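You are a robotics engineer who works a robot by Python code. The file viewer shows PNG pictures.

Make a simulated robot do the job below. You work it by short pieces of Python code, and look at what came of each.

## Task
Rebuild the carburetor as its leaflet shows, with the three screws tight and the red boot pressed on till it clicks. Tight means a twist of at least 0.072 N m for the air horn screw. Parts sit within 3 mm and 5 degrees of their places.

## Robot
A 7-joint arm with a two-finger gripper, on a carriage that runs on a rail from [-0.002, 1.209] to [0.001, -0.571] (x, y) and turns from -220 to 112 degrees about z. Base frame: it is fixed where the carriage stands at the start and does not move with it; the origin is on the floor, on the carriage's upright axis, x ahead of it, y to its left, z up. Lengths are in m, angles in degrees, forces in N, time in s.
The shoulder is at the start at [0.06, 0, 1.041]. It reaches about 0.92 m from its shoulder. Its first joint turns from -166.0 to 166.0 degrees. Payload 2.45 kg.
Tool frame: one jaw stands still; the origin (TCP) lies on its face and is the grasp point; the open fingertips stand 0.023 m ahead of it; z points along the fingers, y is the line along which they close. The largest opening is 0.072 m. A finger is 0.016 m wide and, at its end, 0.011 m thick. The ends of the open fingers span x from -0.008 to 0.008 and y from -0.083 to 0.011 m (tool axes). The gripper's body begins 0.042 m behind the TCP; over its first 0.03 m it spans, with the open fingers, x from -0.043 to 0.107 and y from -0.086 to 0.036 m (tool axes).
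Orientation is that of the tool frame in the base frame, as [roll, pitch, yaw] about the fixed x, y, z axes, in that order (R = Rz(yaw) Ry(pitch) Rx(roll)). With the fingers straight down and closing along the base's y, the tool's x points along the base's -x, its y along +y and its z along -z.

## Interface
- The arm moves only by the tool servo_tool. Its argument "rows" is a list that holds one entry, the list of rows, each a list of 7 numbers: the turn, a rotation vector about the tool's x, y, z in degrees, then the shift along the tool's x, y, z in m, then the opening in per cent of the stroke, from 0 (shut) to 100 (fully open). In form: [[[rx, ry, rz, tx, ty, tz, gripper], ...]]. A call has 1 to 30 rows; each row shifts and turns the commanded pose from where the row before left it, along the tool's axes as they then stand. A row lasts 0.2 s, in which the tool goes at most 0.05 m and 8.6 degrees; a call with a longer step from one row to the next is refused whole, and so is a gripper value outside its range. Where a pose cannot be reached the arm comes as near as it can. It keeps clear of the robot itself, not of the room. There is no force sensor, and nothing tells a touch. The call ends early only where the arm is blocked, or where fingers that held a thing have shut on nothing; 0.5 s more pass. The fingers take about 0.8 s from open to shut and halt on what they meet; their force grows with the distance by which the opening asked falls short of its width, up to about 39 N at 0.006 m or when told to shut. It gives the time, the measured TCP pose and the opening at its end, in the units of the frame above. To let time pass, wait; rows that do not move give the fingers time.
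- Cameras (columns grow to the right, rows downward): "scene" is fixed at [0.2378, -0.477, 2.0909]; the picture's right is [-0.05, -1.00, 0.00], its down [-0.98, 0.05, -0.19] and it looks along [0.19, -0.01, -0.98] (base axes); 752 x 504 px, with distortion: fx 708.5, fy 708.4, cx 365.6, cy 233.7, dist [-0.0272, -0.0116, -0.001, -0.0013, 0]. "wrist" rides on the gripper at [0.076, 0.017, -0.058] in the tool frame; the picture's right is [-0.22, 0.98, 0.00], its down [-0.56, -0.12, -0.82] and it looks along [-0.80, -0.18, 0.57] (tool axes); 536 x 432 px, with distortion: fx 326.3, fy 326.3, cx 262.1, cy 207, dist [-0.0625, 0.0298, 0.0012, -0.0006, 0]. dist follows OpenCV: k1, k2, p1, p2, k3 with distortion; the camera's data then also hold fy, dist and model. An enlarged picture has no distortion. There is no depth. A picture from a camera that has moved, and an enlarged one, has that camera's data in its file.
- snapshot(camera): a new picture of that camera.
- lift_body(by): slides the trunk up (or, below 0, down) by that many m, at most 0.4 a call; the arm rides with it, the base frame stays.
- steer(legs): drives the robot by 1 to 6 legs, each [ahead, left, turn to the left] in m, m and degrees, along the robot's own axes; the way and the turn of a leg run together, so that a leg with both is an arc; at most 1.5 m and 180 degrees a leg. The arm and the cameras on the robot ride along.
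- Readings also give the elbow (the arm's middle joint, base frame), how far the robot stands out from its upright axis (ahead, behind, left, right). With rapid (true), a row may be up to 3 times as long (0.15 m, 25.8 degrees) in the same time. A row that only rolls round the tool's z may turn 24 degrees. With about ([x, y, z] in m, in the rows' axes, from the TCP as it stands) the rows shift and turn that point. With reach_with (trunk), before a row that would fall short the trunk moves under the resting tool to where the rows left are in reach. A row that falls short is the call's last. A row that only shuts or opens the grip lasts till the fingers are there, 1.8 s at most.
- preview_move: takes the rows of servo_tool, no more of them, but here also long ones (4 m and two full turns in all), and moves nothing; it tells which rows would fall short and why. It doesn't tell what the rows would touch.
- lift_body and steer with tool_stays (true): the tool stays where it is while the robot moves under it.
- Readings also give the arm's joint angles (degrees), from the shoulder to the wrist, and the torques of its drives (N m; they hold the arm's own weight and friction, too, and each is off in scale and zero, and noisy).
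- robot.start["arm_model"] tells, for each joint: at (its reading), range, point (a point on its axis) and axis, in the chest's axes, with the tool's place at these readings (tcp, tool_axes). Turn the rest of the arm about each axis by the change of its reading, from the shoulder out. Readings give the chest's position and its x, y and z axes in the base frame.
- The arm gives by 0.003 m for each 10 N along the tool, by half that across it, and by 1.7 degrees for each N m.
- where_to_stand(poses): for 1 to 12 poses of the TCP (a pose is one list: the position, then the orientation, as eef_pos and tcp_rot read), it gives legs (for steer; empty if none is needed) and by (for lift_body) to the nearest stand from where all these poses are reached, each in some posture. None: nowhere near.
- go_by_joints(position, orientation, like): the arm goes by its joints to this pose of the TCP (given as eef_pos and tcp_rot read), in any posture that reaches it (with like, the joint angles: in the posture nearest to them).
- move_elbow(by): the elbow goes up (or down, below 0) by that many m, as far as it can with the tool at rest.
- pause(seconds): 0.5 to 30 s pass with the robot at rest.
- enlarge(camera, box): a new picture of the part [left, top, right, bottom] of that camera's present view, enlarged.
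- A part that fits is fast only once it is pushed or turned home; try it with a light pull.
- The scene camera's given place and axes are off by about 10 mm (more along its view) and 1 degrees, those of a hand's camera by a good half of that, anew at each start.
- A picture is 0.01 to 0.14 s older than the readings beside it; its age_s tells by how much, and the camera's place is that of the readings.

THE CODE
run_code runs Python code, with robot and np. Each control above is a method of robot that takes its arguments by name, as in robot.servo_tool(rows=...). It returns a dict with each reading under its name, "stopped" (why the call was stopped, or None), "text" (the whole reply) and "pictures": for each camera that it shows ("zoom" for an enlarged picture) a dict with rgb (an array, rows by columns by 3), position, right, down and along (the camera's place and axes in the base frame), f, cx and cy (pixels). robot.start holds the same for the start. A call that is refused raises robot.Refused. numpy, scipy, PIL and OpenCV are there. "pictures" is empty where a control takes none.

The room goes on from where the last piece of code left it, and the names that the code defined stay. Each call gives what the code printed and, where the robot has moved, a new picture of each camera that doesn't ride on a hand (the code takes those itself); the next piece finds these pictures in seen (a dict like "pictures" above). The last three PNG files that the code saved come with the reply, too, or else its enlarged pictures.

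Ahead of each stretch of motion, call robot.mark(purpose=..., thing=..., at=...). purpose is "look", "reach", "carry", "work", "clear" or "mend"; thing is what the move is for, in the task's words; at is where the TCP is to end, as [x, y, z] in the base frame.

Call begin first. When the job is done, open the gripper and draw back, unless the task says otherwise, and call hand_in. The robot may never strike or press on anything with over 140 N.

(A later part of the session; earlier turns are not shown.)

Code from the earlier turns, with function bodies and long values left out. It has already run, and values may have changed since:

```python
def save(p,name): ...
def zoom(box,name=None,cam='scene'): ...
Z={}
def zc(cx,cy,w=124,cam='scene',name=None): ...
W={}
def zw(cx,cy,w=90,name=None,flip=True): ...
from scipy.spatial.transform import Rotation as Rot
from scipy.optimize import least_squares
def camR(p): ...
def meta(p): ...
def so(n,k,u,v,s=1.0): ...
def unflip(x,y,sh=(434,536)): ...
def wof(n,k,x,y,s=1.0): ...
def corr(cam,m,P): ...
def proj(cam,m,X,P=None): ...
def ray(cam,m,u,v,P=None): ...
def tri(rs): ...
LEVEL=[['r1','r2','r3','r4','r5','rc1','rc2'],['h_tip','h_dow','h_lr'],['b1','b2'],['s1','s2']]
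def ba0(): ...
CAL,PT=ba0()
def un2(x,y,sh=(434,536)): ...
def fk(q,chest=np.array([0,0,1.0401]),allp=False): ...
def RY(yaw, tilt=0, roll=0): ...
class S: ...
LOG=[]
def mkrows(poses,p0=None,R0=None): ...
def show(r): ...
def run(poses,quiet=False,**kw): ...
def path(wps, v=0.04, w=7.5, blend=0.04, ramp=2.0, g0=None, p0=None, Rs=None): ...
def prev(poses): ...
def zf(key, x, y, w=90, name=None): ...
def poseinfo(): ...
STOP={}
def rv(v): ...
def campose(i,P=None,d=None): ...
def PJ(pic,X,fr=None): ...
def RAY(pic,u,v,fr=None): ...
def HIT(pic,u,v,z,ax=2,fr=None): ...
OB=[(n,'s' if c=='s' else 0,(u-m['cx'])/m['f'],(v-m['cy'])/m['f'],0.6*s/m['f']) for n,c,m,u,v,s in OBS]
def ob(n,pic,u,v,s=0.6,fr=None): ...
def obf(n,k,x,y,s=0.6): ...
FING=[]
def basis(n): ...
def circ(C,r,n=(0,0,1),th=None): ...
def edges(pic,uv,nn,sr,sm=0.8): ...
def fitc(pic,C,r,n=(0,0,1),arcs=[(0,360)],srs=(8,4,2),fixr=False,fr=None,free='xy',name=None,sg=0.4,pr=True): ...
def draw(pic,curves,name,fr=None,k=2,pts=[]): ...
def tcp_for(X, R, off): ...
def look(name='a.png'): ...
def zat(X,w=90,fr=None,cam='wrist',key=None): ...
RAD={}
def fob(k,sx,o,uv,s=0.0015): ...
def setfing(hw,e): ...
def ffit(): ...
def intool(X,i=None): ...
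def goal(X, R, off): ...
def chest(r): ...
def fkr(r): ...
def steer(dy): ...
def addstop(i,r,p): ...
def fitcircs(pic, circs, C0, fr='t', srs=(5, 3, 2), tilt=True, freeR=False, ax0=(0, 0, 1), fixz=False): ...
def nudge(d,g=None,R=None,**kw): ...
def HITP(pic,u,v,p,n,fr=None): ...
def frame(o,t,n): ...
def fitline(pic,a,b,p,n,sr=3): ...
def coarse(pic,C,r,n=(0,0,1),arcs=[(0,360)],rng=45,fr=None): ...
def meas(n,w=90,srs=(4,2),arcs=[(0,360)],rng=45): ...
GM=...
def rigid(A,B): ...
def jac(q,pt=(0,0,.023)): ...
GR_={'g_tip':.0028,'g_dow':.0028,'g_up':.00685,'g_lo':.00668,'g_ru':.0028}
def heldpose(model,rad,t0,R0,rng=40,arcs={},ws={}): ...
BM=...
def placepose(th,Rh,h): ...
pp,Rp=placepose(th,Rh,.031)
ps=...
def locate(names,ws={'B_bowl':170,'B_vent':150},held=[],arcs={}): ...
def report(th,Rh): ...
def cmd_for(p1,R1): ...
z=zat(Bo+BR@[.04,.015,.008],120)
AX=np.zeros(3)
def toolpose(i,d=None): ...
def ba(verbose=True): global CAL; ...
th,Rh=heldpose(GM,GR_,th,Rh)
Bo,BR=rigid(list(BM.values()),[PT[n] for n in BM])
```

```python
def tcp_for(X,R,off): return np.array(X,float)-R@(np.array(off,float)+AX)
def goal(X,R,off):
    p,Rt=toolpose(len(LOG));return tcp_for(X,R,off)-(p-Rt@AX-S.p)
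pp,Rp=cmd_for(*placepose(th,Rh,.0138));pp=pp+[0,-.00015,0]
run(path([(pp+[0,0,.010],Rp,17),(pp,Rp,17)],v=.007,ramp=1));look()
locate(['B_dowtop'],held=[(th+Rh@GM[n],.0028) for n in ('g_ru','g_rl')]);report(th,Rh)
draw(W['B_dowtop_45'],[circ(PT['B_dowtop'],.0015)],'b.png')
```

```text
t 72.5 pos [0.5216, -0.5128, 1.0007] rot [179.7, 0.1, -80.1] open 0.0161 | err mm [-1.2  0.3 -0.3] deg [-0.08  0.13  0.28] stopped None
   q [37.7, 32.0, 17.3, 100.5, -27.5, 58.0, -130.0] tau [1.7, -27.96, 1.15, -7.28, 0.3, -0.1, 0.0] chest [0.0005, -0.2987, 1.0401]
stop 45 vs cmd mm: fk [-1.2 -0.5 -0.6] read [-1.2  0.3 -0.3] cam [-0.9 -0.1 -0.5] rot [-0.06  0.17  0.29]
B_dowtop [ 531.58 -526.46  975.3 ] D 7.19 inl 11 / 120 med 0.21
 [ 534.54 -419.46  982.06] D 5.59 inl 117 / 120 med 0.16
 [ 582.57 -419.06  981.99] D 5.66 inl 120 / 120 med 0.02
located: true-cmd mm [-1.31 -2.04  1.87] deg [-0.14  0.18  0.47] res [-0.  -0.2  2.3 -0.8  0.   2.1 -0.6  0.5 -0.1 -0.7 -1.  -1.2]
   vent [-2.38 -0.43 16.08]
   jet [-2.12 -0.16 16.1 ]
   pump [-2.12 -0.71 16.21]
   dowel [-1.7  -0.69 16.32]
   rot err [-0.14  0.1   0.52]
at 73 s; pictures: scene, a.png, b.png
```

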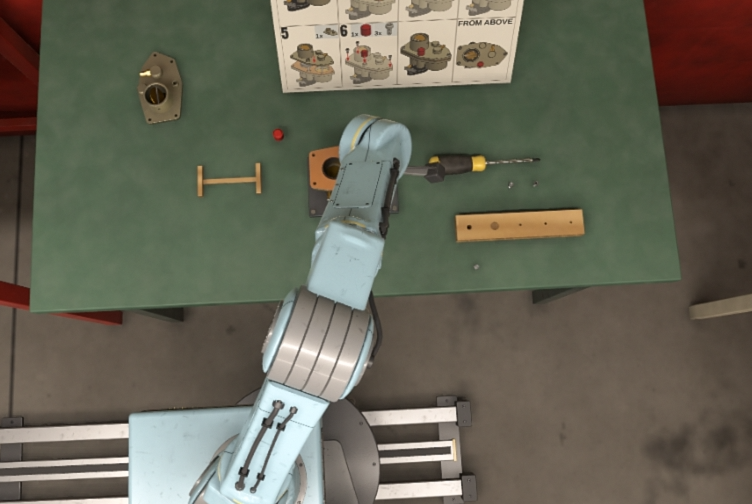

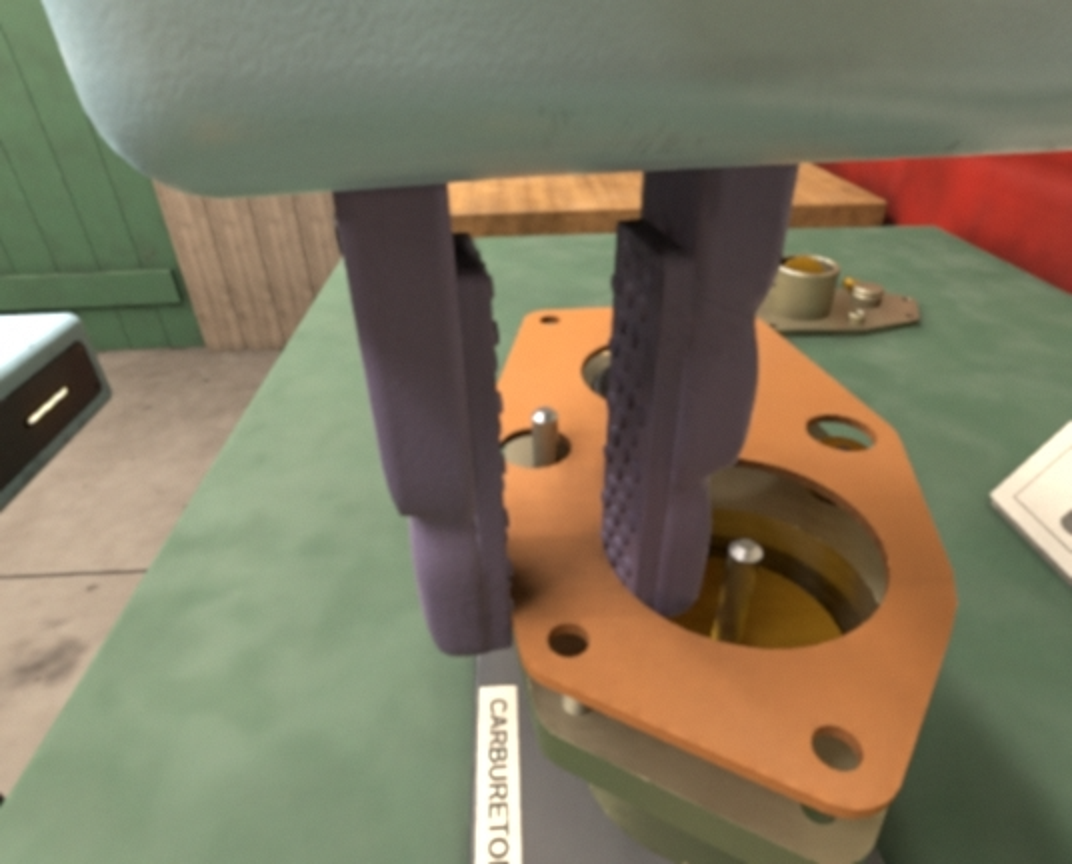

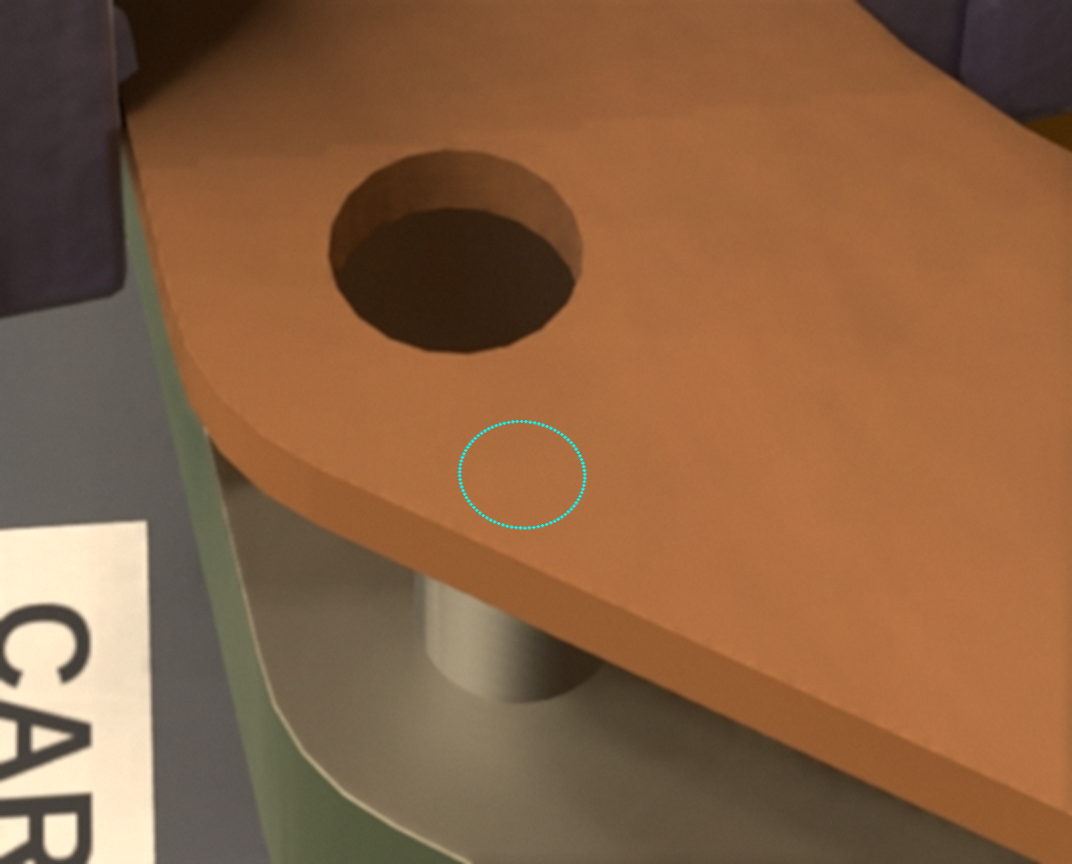

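```python
def meas(n,w=90,srs=(4,2),arcs=[(0,360)],rng=45):
    z=zat(PT[n],w,key=n+'_%d'%len(LOG));c,_=campose(len(LOG));rng=int(min(rng,z['f']*.0035/np.linalg.norm(PT[n]-c)))
    C=coarse(z,PT[n],*RAD[n],arcs=arcs,rng=rng);C,r=fitc(z,C,*RAD[n],srs=srs,name=n,sg=z['f']*.0004,arcs=arcs,fixr=sum(b-a for a,b in arcs)<200);return z,circ(C,r,RAD[n][1])
def reset(): i=len(LOG);OB[:]=[o for o in OB if o[1]!=i];STOP[i]['d']=np.zeros(6)
PT['B_dowbase']=Bo+BR@[.074,-.029,0];RAD['B_dowbase']=(.0025,(0,0,1))
HG=[(th+Rh@GM[n],.0028) for n in ('g_ru','g_rl')];AG={'B_dowbase':[(205,325)],'B_tip':[(200,320)]}
reset();locate(['B_dowbase','B_tip','h_dow','h_tip'],held=HG,arcs=AG);report(th,Rh)
z=W['sb16'];C,r=fitc(z,Bo+[0,0,.0098],.017,srs=(3,2));print((C-Bo)*1e3)
```

```text
B_dowbase [ 531.66 -525.24  968.21] D 5.0 inl 38 / 40 med 0.21
B_tip [ 560.51 -543.13  968.25] D 4.5 inl 40 / 40 med 0.25
h_dow [ 811.66 -158.44  863.99] D 5.33 inl 120 / 120 med 0.23
h_tip [ 825.69 -127.75  863.98] D 5.33 inl 120 / 120 med 0.25
 [ 534.52 -419.46  982.06] D 5.57 inl 120 / 120 med 0.05
 [ 582.57 -419.06  981.99] D 5.66 inl 120 / 120 med 0.02
located: true-cmd mm [-1.18 -1.93  0.06] deg [-0.01  0.19  0.35] res [ 0.1 -0.1  0.5  0.6  0.2  0.7 -0.2  0.   0.2  0.1  0.1 -0.   0.2  0.2 -0.4  0.1 -0.2  0.3]
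   vent [-2.11 -0.36 14.41]
   jet [-1.92 -0.15 14.36]
   pump [-1.92 -0.57 14.48]
   dowel [-1.6  -0.55 14.49]
   rot err [-0.02  0.11  0.4 ]
 [ 560.71 -451.16  978.01] D 33.82 inl 120 / 120 med 0.02
[-0.022  -0.2583  9.8   ]
at 73 s; pictures: 349_zoom.png, 350_zoom.png, 351_zoom.png
```

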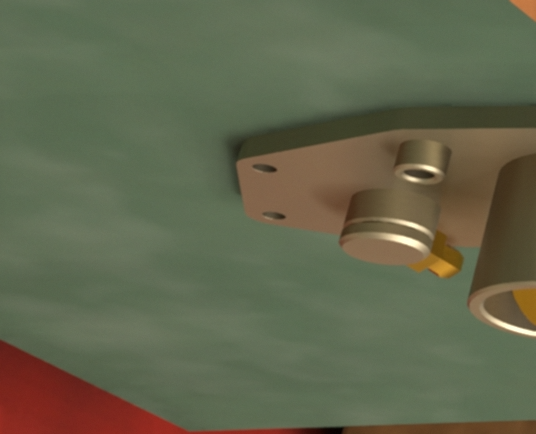

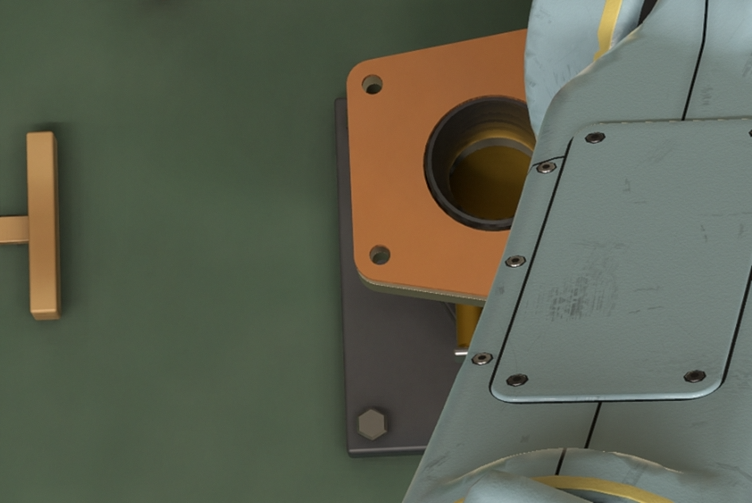

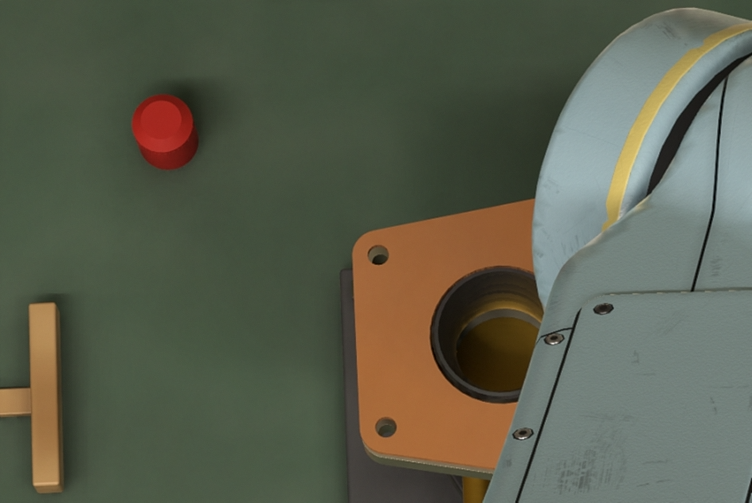

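```python
def wn(d,yaw=0,g=None,n=1):
    p=S.p+np.array(d)*1e-3;R=rv([0,0,np.radians(yaw)])@S.R
    return run([(p,R,S.g if g is None else g)]*n)
wn([1.3,.25,-1.5],-.22,n=2);look(None);locate(['B_dowbase','B_tip','h_dow','h_tip'],held=HG,arcs=AG);report(th,Rh);draw(W['B_dowbase_%d'%len(LOG)],[circ(PT['B_dowbase'],.0025)],'a.png')
```

```text
t 73.2 pos [0.5238, -0.5115, 1.0004] rot [179.6, 0.3, -80.6] open 0.0161 | err mm [-0.3  1.4  0.9] deg [ 0.1   0.26 -0.  ] stopped None
   q [37.5, 32.2, 17.2, 100.3, -27.5, 57.9, -129.3] tau [1.66, -28.3, 1.62, -7.52, 0.31, -0.14, 0.03] chest [0.0004, -0.2987, 1.0401]
stop 46 vs cmd mm: fk [-0.9 -0.5 -0. ] read [-0.3  1.4  0.9] cam [-0.2 -0.1  0.4] rot [-0.    0.2  -0.04]
B_dowbase [ 531.91 -524.77  968.21] D 5.0 inl 38 / 40 med 0.18
B_tip [ 561.01 -542.87  968.25] D 4.5 inl 38 / 40 med 0.25
h_dow [ 813.48 -156.09  863.99] D 5.38 inl 120 / 120 med 0.19
h_tip [ 827.7  -124.8   863.98] D 5.37 inl 120 / 120 med 0.21
 [ 536.74 -419.14  981.28] D 5.62 inl 120 / 120 med 0.06
 [ 584.74 -419.25  981.18] D 5.7 inl 120 / 120 med 0.01
located: true-cmd mm [-1.   -1.68 -0.07] deg [0.01 0.23 0.01] res [-0.1  0.  -0.3  0.1  0.3  0.6 -0.  -0.6  0.3  0.7  0.4  0.3  0.  -0.3 -0.4  0.5 -0.7  0.6]
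   vent [-0.03 -0.21 12.77]
   jet [-0.1  -0.29 12.69]
   pump [-0.1  -0.13 12.85]
   dowel [-0.23 -0.13 12.85]
   rot err [ 0.    0.16 -0.16]
at 73 s; pictures: scene, a.png
```

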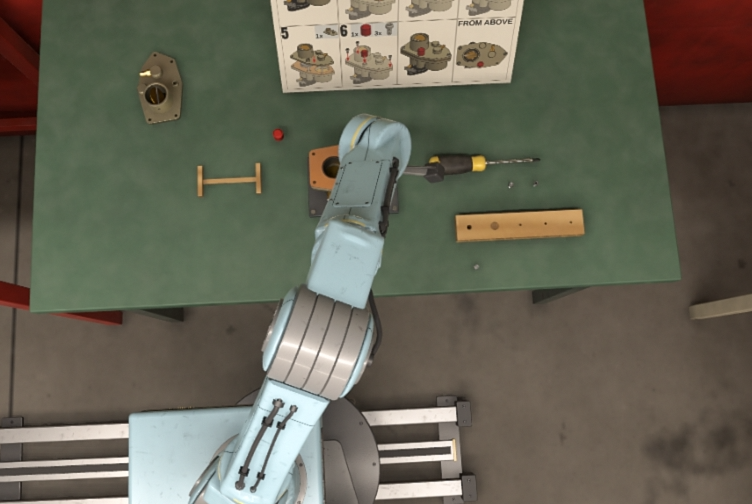

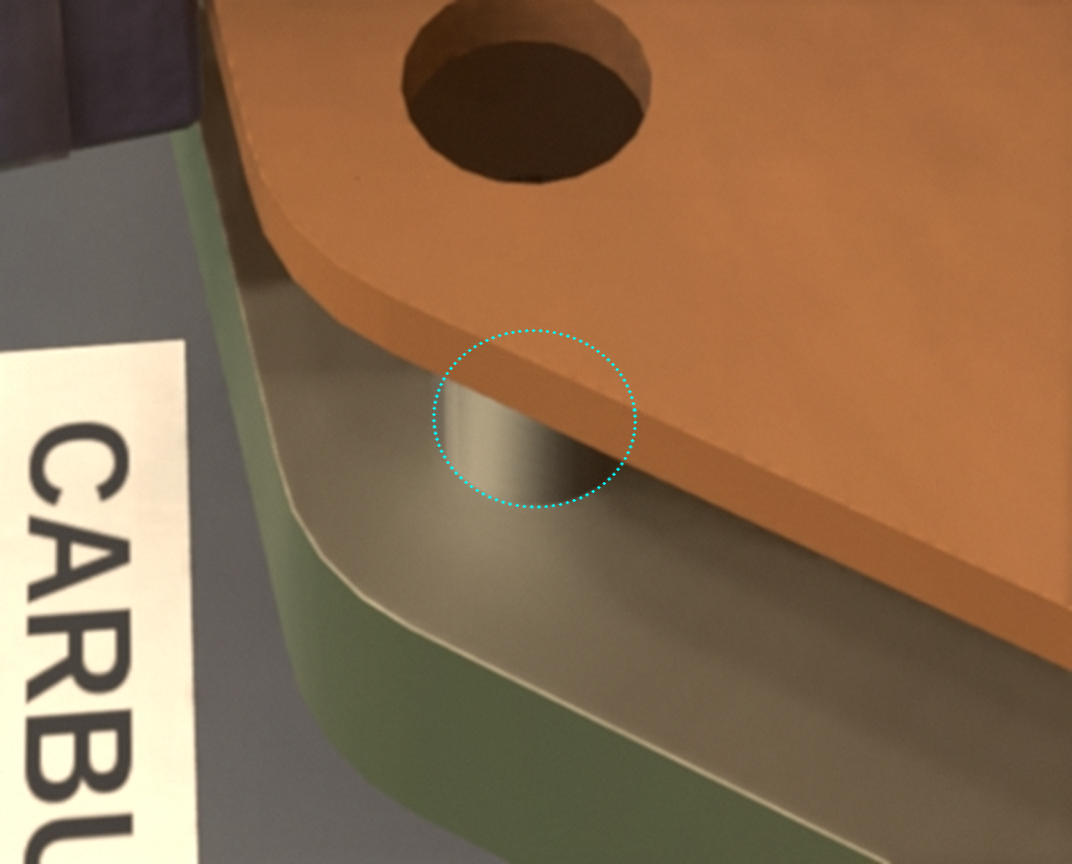

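```python
run(path([(S.p+[0,0,-.0062],S.R,17)],v=.0025,ramp=1));look()
locate(['h_dow','h_tip'],held=HG);report(th,Rh)
t2,R2=heldpose(GM,{k:GR_[k] for k in ['g_tip','g_dow','g_up','g_ru']},th,Rh,rng=15)
z=zat(PT['B_dowtop']);draw(z,[],'b.png')
z=zat(PT['B_vent'],124,cam='scene');draw(z,[],'c.png')
```

```text
t 74.2 pos [0.5227, -0.5121, 0.9945] rot [179.7, 0.2, -80.5] open 0.0161 | err mm [-1.4  0.8  1.2] deg [0.02 0.15 0.1 ] stopped None
   q [37.5, 32.6, 17.1, 100.8, -27.4, 56.8, -128.9] tau [2.2, -25.04, 0.91, -5.99, 0.22, 0.04, 0.04] chest [0.0004, -0.2986, 1.0402]
stop 47 vs cmd mm: fk [-1.6 -0.6  0.5] read [-1.4  0.8  1.2] cam [-0.9 -0.1  0.8] rot [-0.1   0.07  0.05]
h_dow [ 812.01 -157.65  863.99] D 5.37 inl 120 / 120 med 0.19
h_tip [ 826.03 -126.95  863.98] D 5.35 inl 120 / 120 med 0.25
 [ 536.53 -419.38  975.3 ] D 5.62 inl 120 / 120 med 0.0
 [ 584.56 -419.38  975.32] D 5.66 inl 120 / 120 med 0.04
located: true-cmd mm [-1.2  -2.01  0.95] deg [-0.08  0.09  0.13] res [ 0.3 -0.1  0.4  0.2  0.2  0.9  0.1 -0.1  0.2  0.2  0.   0.  -0.1  0.2]
   vent [-0.31 -0.49  7.59]
   jet [-0.33 -0.51  7.62]
   pump [-0.33 -0.46  7.64]
   dowel [-0.37 -0.47  7.7 ]
   rot err [-0.09  0.01 -0.05]
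 [ 34.34 -32.39  18.13] D 5.7 inl 119 / 120 med 0.22
 [11.81 -6.76 18.31] D 5.7 inl 119 / 120 med 0.24
 [-33.91 -12.42  18.44] D 13.79 inl 92 / 120 med 0.25
 [-91.91 -29.27  18.56] D 5.62 inl 114 / 120 med 0.08
held: dt [ 0.02 -0.04 -0.03] drot [0.06 0.01 0.03] res [-0.  -0.1  0.   0.2  0.  -0.3  0.   0.2] sd [0.05 0.03 0.08 0.12 0.04 0.03]
at 74 s; pictures: scene, a.png, b.png, c.png
```

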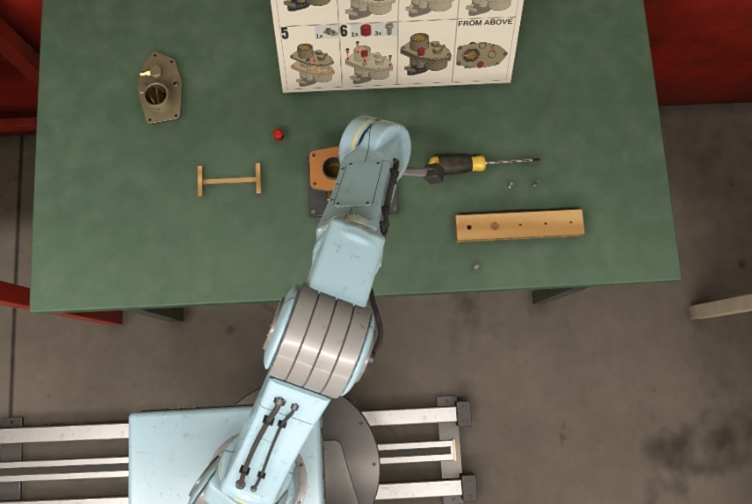

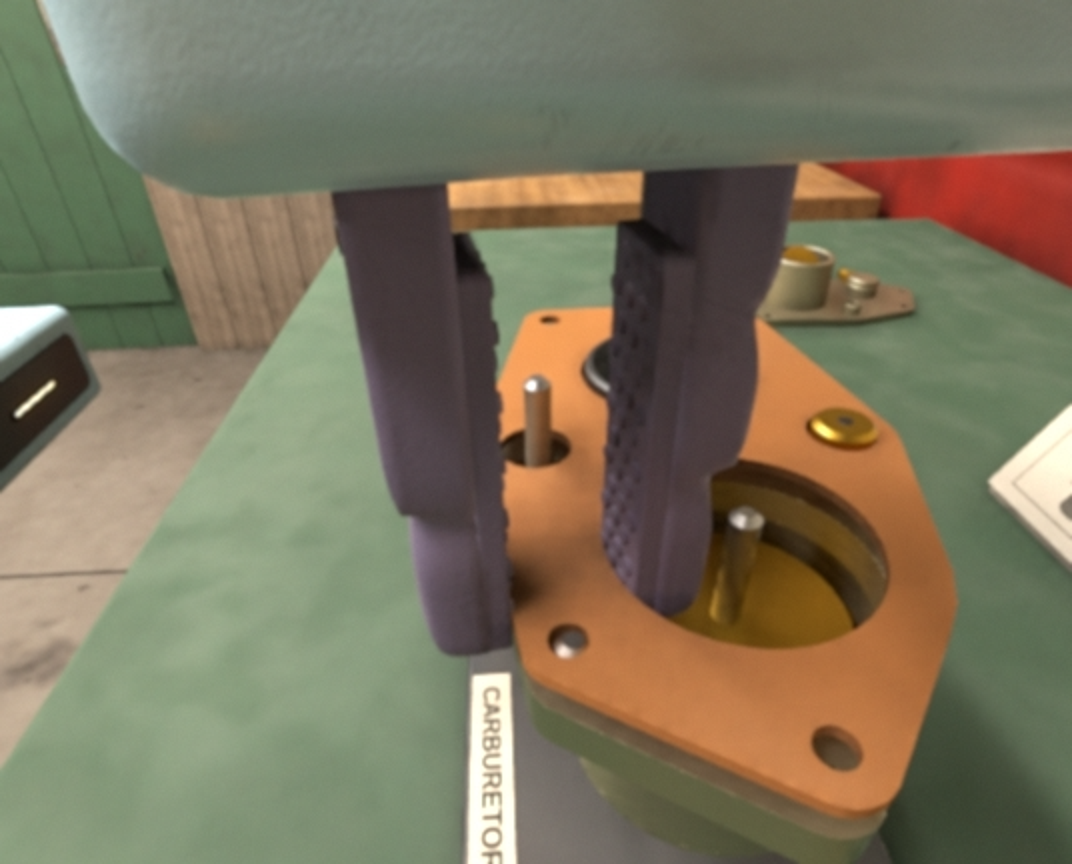

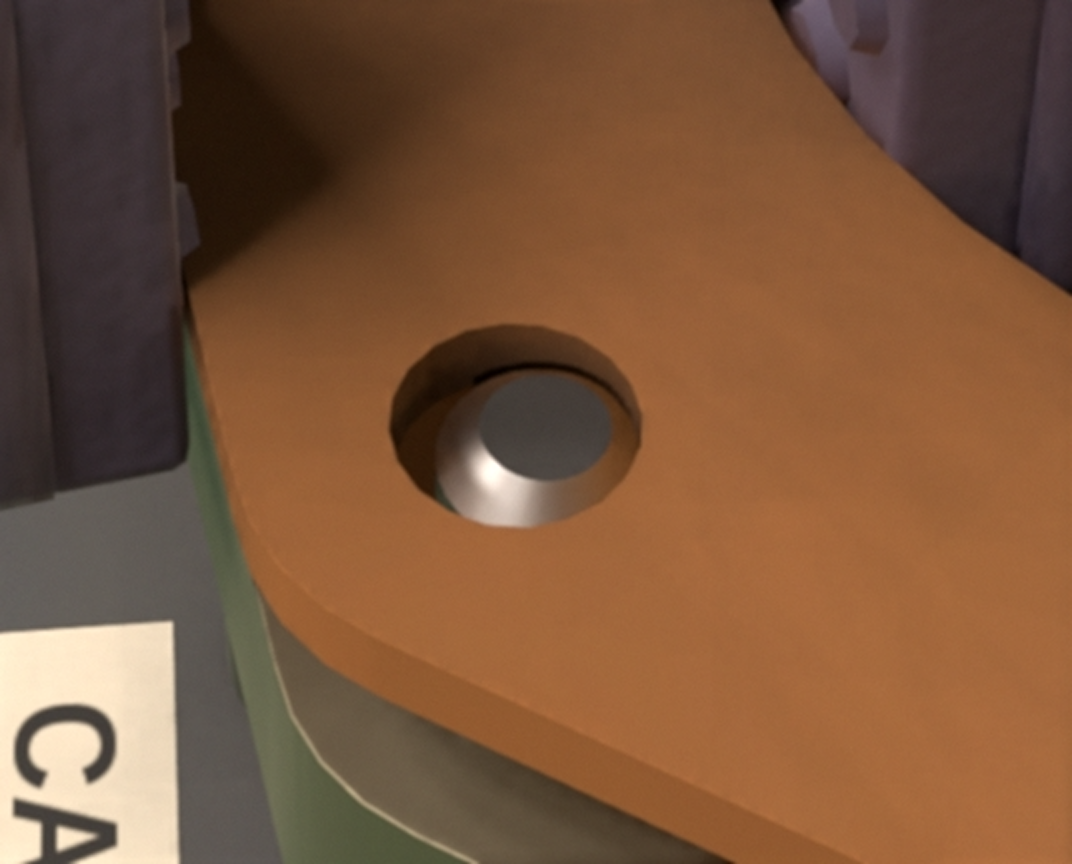

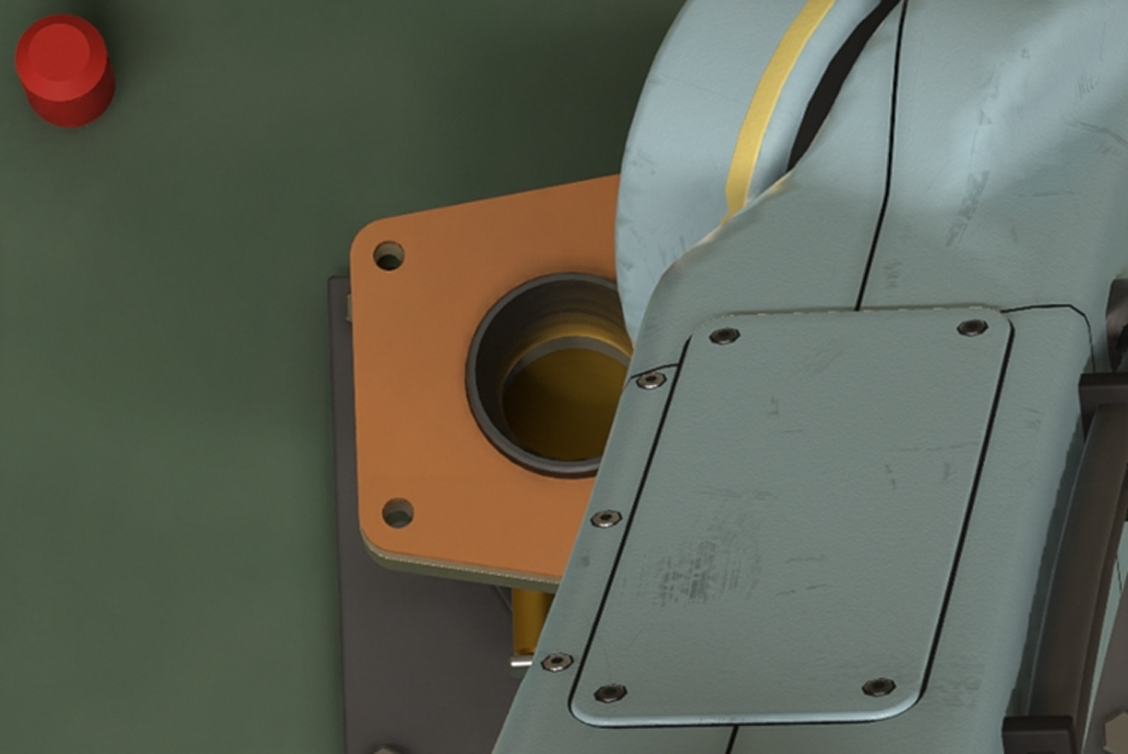

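```python
wn([.4,.4,0],0,n=2);look(None)
locate(['B_dowtop','h_dow','h_tip'],held=HG);report(th,Rh)
z=zat(PT['B_dowtop']);draw(z,[],'b.png')
```

```text
t 74.7 pos [0.523, -0.5121, 0.9943] rot [179.7, 0.2, -80.6] open 0.0161 | err mm [-1.5  0.4  1. ] deg [ 0.02  0.15 -0.  ] stopped None
   q [37.4, 32.6, 17.1, 100.8, -27.4, 56.8, -128.9] tau [1.8, -25.89, 1.01, -6.86, 0.21, 0.06, 0.01] chest [0.0004, -0.2986, 1.0401]
stop 48 vs cmd mm: fk [-1.6 -0.2  0.4] read [-1.5  0.4  1. ] cam [-1.  -0.6  0.7] rot [-0.09  0.09  0.05]
B_dowtop [ 532.03 -524.85  975.3 ] D 3.0 inl 97 / 120 med 0.13
h_dow [ 812.39 -157.    863.99] D 5.36 inl 120 / 120 med 0.2
h_tip [ 826.46 -126.27  863.98] D 5.31 inl 120 / 120 med 0.12
 [ 536.48 -419.17  975.21] D 5.65 inl 120 / 120 med 0.01
 [ 584.55 -419.17  975.22] D 5.66 inl 120 / 120 med 0.02
located: true-cmd mm [-1.81 -2.18  0.79] deg [-0.04  0.14  0.06] res [-0.2 -0.4  0.4  0.6  0.7  0.1  0.5 -0.2  0.1 -0.1  0.5  0.2 -0.1  0.7  0.3  1.3]
   vent [-0.46 -0.29  7.43]
   jet [-0.52 -0.35  7.42]
   pump [-0.52 -0.23  7.5 ]
   dowel [-0.61 -0.24  7.53]
   rot err [-0.05  0.07 -0.11]
at 75 s; pictures: scene, b.png
```

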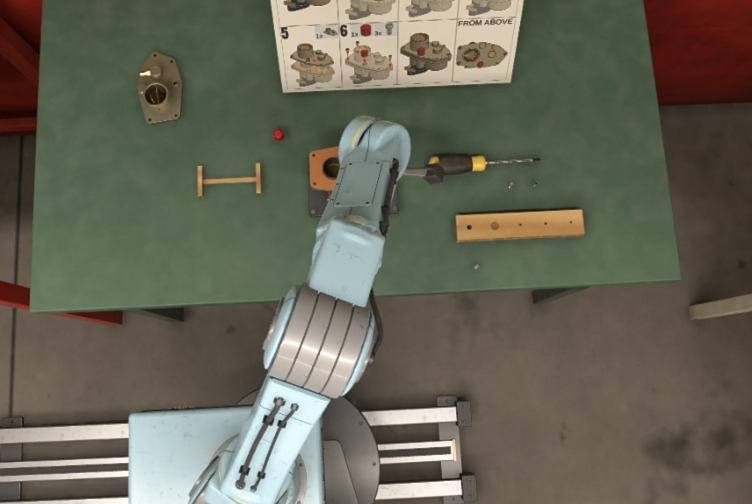

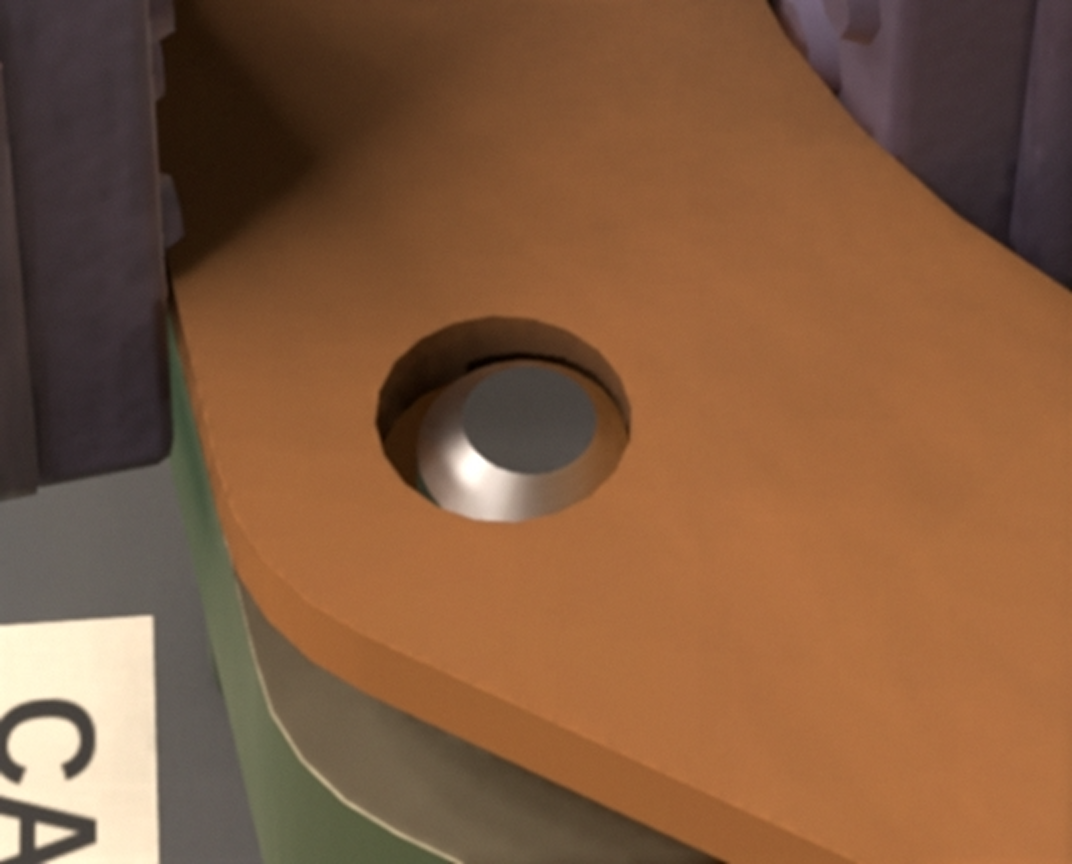

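```python
p0=S.p+[0,0,.0005];R0_=S.R
robot.mark(purpose='clear',thing='gasket',at=list(map(float,p0+[0,0,.03])))
run([(p0,R0_,17),(p0,R0_,29),(p0+R0_@[0,.0012,0],R0_,29),(p0+R0_@[0,.0015,-.004],R0_,29)]);look()
z=zat(PT['B_dowtop'],140);draw(z,[],'b.png')
z=zat(PT['B_vent'],124,cam='scene');draw(z,[circ(Bo+BR@GM[n]+[0,0,.002],.0028) for n in ('g_ru','g_rl')],'c.png')
```

```text
t 76.0 pos [0.521, -0.5128, 0.9979] rot [179.7, 0.2, -80.6] open 0.0214 | err mm [-2.  -0.   0.1] deg [ 0.02  0.15 -0.  ] stopped None
   q [37.6, 32.1, 17.2, 100.9, -27.3, 57.2, -129.1] tau [2.06, -27.54, 1.51, -7.4, 0.25, 0.0, -0.03] chest [0.0004, -0.2987, 1.0401]
stop 49 vs cmd mm: fk [-1.7 -0.1 -0.2] read [-2.  -0.   0.1] cam [-1.7 -1.   1. ] rot [-0.05  0.09 -0.04]
at 76 s; pictures: scene, a.png, b.png, c.png
```

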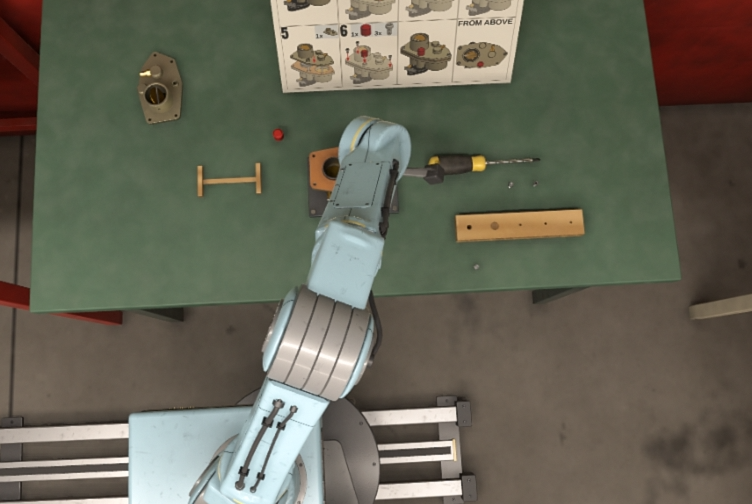

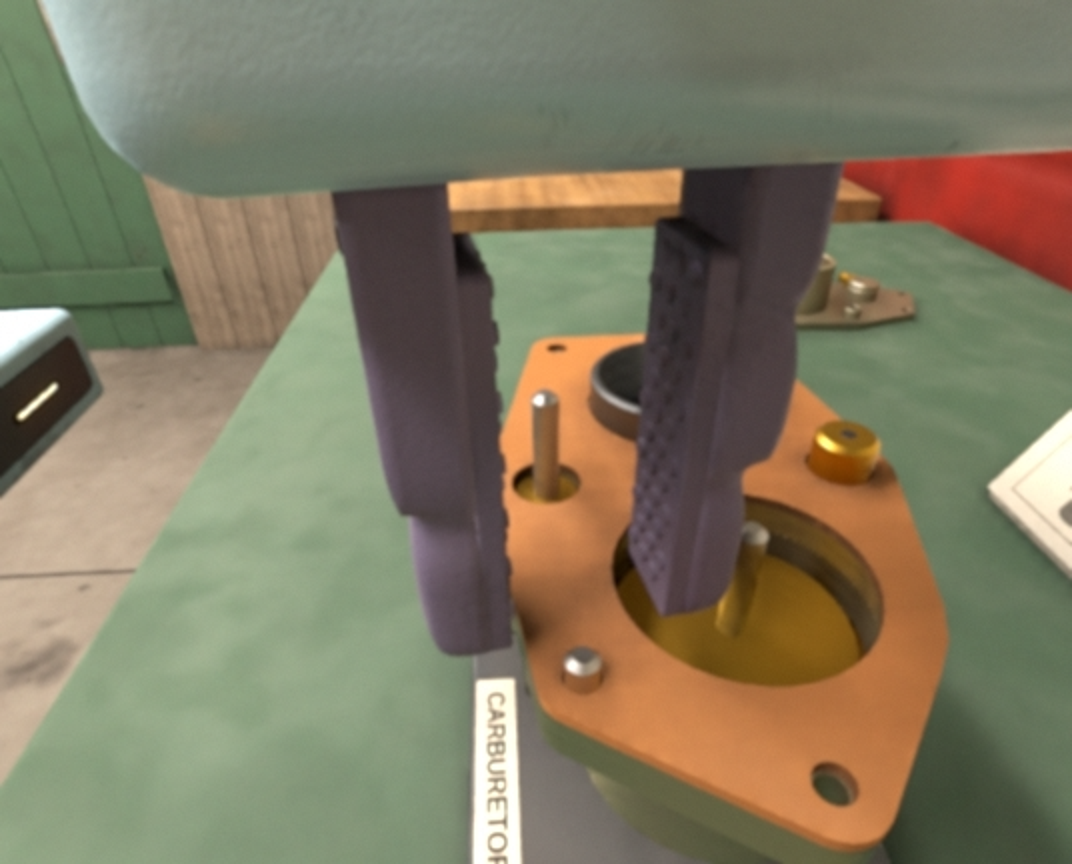

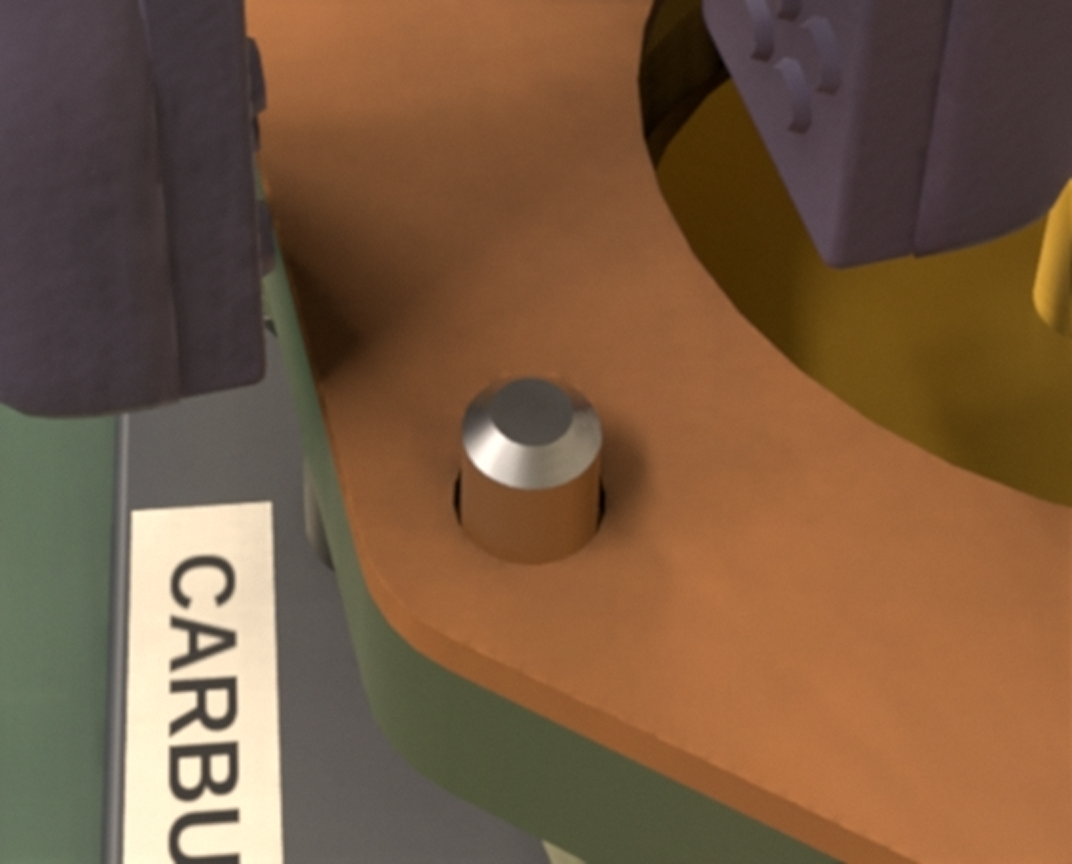

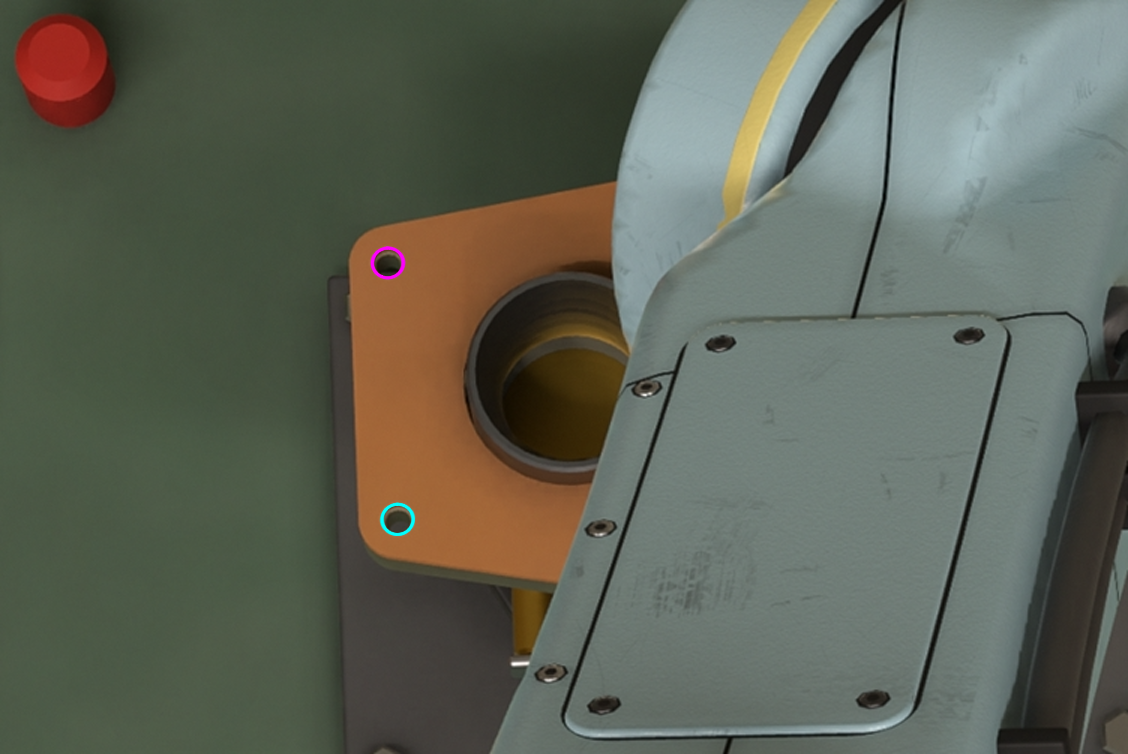

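```python
OB[:]=[o for o in OB if o[1] not in (45,46,47,48)]
HM={'h_tip':[.092,0,0],'h_dow':[.074,-.029,0],'h_lr':[-.032,-.024,0],'h_ll':[-.032,.024,0]}
Ho,HR=rigid(list(HM.values()),[PT[n] for n in HM]);print(Ho,Rot.from_matrix(HR).as_euler('xyz',degrees=True),(PT['h_boss']-Ho)@HR*1e3)
Ci,ri=fitc(Z['horn'],Ho+[0,0,.035],.019,free='z',srs=(5,3,2));print((Ci-Ho)*1e3)
Co,ro=fitc(W['f2'],Ho,.023,arcs=[(125,150),(225,260)],free='z',srs=(8,3,2))
X,e=tri([RAY(Z['horn'],372,383),RAY(W['f2'],*unflip(631,271))]);print('shaft',(X-Ho)@HR*1e3,e)
draw(W['f2'],[circ(Ci,ri),circ(Co,ro),circ(Ci-[0,0,.001],ro)],'b.png')
TH=np.c_[[0,-1.,0],[-1.,0,0],[0,0,-1.]]
Rg=RY(Rot.from_matrix(HR@TH).as_euler('xyz',degrees=True)[2]);pg=tcp_for(Ci,Rg,[-.0016,-ro-.002,.0168]);print(pg)
ps=path([(S.p+[0,0,.035],S.R,32),([.58,-.40,1.035],Rg,55),(pg+[-.015,-.025,.06],Rg,80),(pg+[0,0,.025],Rg,80)],blend=.03);prev(ps+[(pg,Rg,80)]);print(np.array([x[0] for x in ps]))
```

```text
rigid res mm [0.11 0.04 0.06 0.08]
[ 0.7354 -0.137   0.8639] [ 0.0307 -0.0305  7.2556] [ 27.9784 -30.994    6.5088]
 [ 735.44 -137.    897.37] D 38.51 inl 114 / 120 med 0.13
[ 0.      0.     33.4254]
 [ 735.44 -137.    864.05] D 45.91 inl 20 / 21 med 0.02
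shaft [-23.5909   0.0035  20.9095] [np.float64(7.526553483957879e-07), np.float64(7.526553484089213e-07)]
[ 0.7113 -0.1401  0.9142]
every row is in reach
[[ 0.523  -0.5128  1.0111]
 [ 0.5262 -0.5065  1.0306]
 [ 0.543  -0.4732  1.0336]
 [ 0.5609 -0.4378  1.0343]
 [ 0.5787 -0.4025  1.0334]
 [ 0.596  -0.3677  1.0266]
 [ 0.6131 -0.3331  1.0177]
 [ 0.6303 -0.2985  1.0087]
 [ 0.6474 -0.2638  0.9997]
 [ 0.6646 -0.2292  0.9908]
 [ 0.6817 -0.1946  0.9818]
 [ 0.698  -0.1629  0.968 ]
 [ 0.707  -0.1474  0.9493]
 [ 0.7113 -0.1401  0.9392]]
at 76 s; pictures: scene, b.png
```

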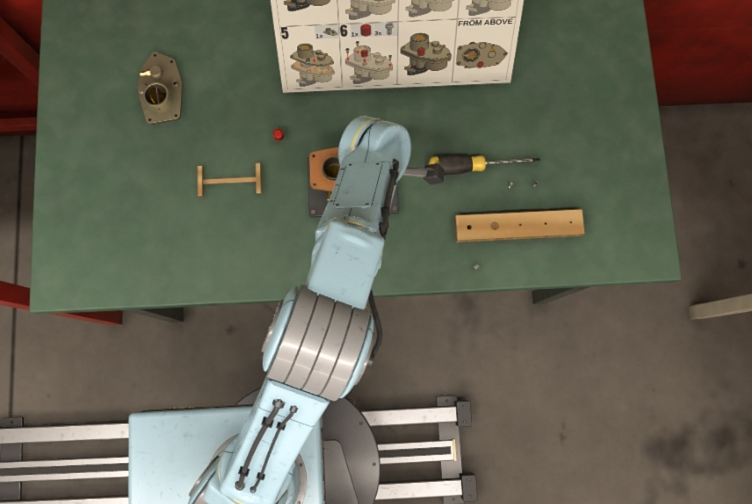

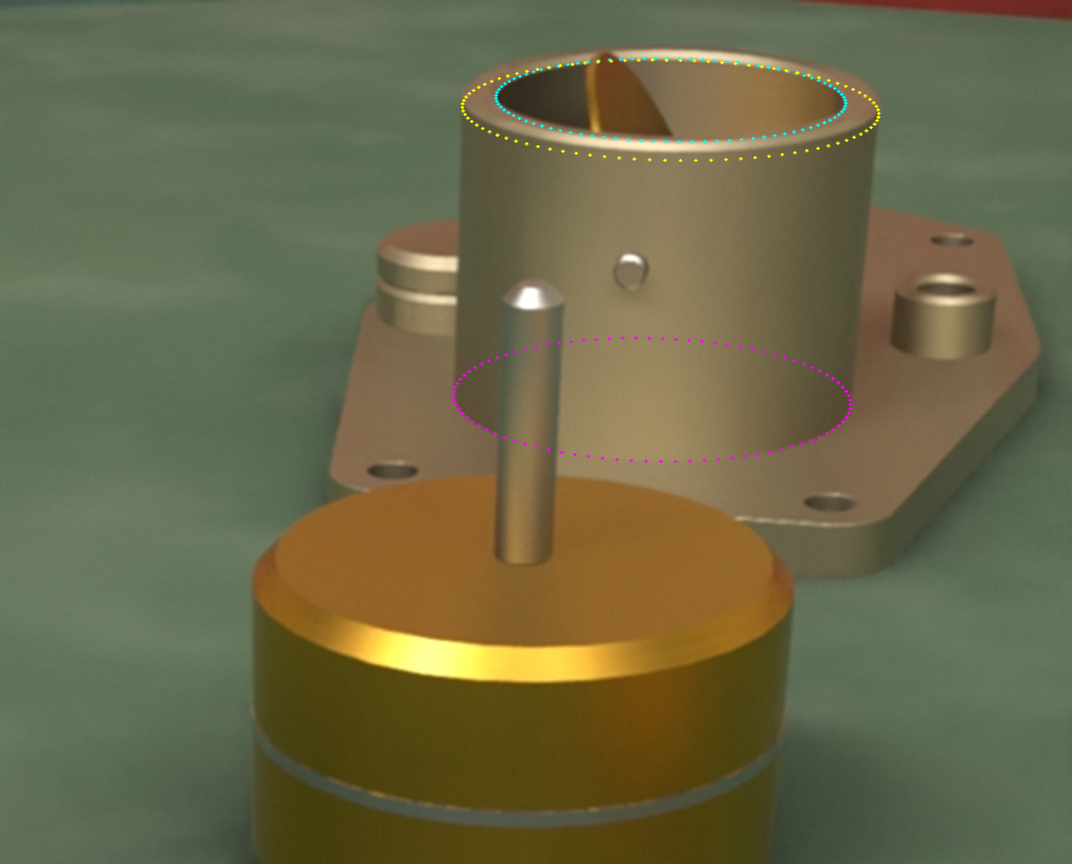

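```python
ps=path([(S.p+[0,0,.035],S.R,29),([.58,-.40,1.035],Rg,55),(pg+[-.015,-.025,.06],Rg,80),(pg+[0,0,.025],Rg,80)],blend=.03)
robot.mark(purpose='reach',thing='air horn',at=list(map(float,pg)))
run(ps);look()
z=zat(PT['B_bowl']+[0,.02,0],124,cam='scene',key='sb50')
PINS={}
for n,X,r in [('pin',PT['B_bowl']+[0,0,.0133],.0013),('rod',PT['B_pump']+[0,0,.0228],.0013),('jet',PT['B_jet']+[0,0,.0097],.0015),('vent',PT['B_vent']+[0,0,.0098],.017)]:
    C,_=fitc(z,coarse(z,X,r,rng=6) if n in('jet','vent') else coarse(z,X-[0,0,.0015],.0025,rng=6)+[0,0,.0015],r,srs=(1.5,1));PINS[n]=C;print(n,(C-X)*1e3)
draw(z,[circ(PINS[n],.0013,th=np.arange(0,6,1.)) for n in PINS],'b.png')
```

```text
t 79.4 pos [0.7093, -0.1392, 0.9387] rot [179.7, -0.3, -82.3] open 0.059 | err mm [-2.   0.9 -0.5] deg [-0.34  0.26  0.44] stopped None
   q [-6.5, 57.9, 15.7, 59.1, -36.4, 76.9, -97.4] tau [2.07, -38.86, 1.69, -8.19, 0.22, -0.15, 0.01] chest [0.0005, -0.2987, 1.0401]
stop 50 vs cmd mm: fk [-2.2  1.2 -1.1] read [-2.   0.9 -0.5] cam [-2.   1.  -0.6] rot [-0.23  0.36  0.38]
 [ 560.16 -507.8   981.49] D 2.6 inl 97 / 120 med 0.08
pin [-0.6191 -0.8908  0.    ]
 [ 529.79 -478.59  991.  ] D 2.6 inl 116 / 120 med 0.11
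rod [ 0.0034  0.3355 -0.    ]
 [ 589.81 -479.22  977.91] D 2.93 inl 120 / 120 med 0.02
jet [ 0.0417 -0.3557  0.    ]
 [ 560.72 -451.16  977.99] D 33.82 inl 120 / 120 med 0.01
vent [-0.0761 -0.2266  0.    ]
at 79 s; pictures: scene, a.png, b.png
```

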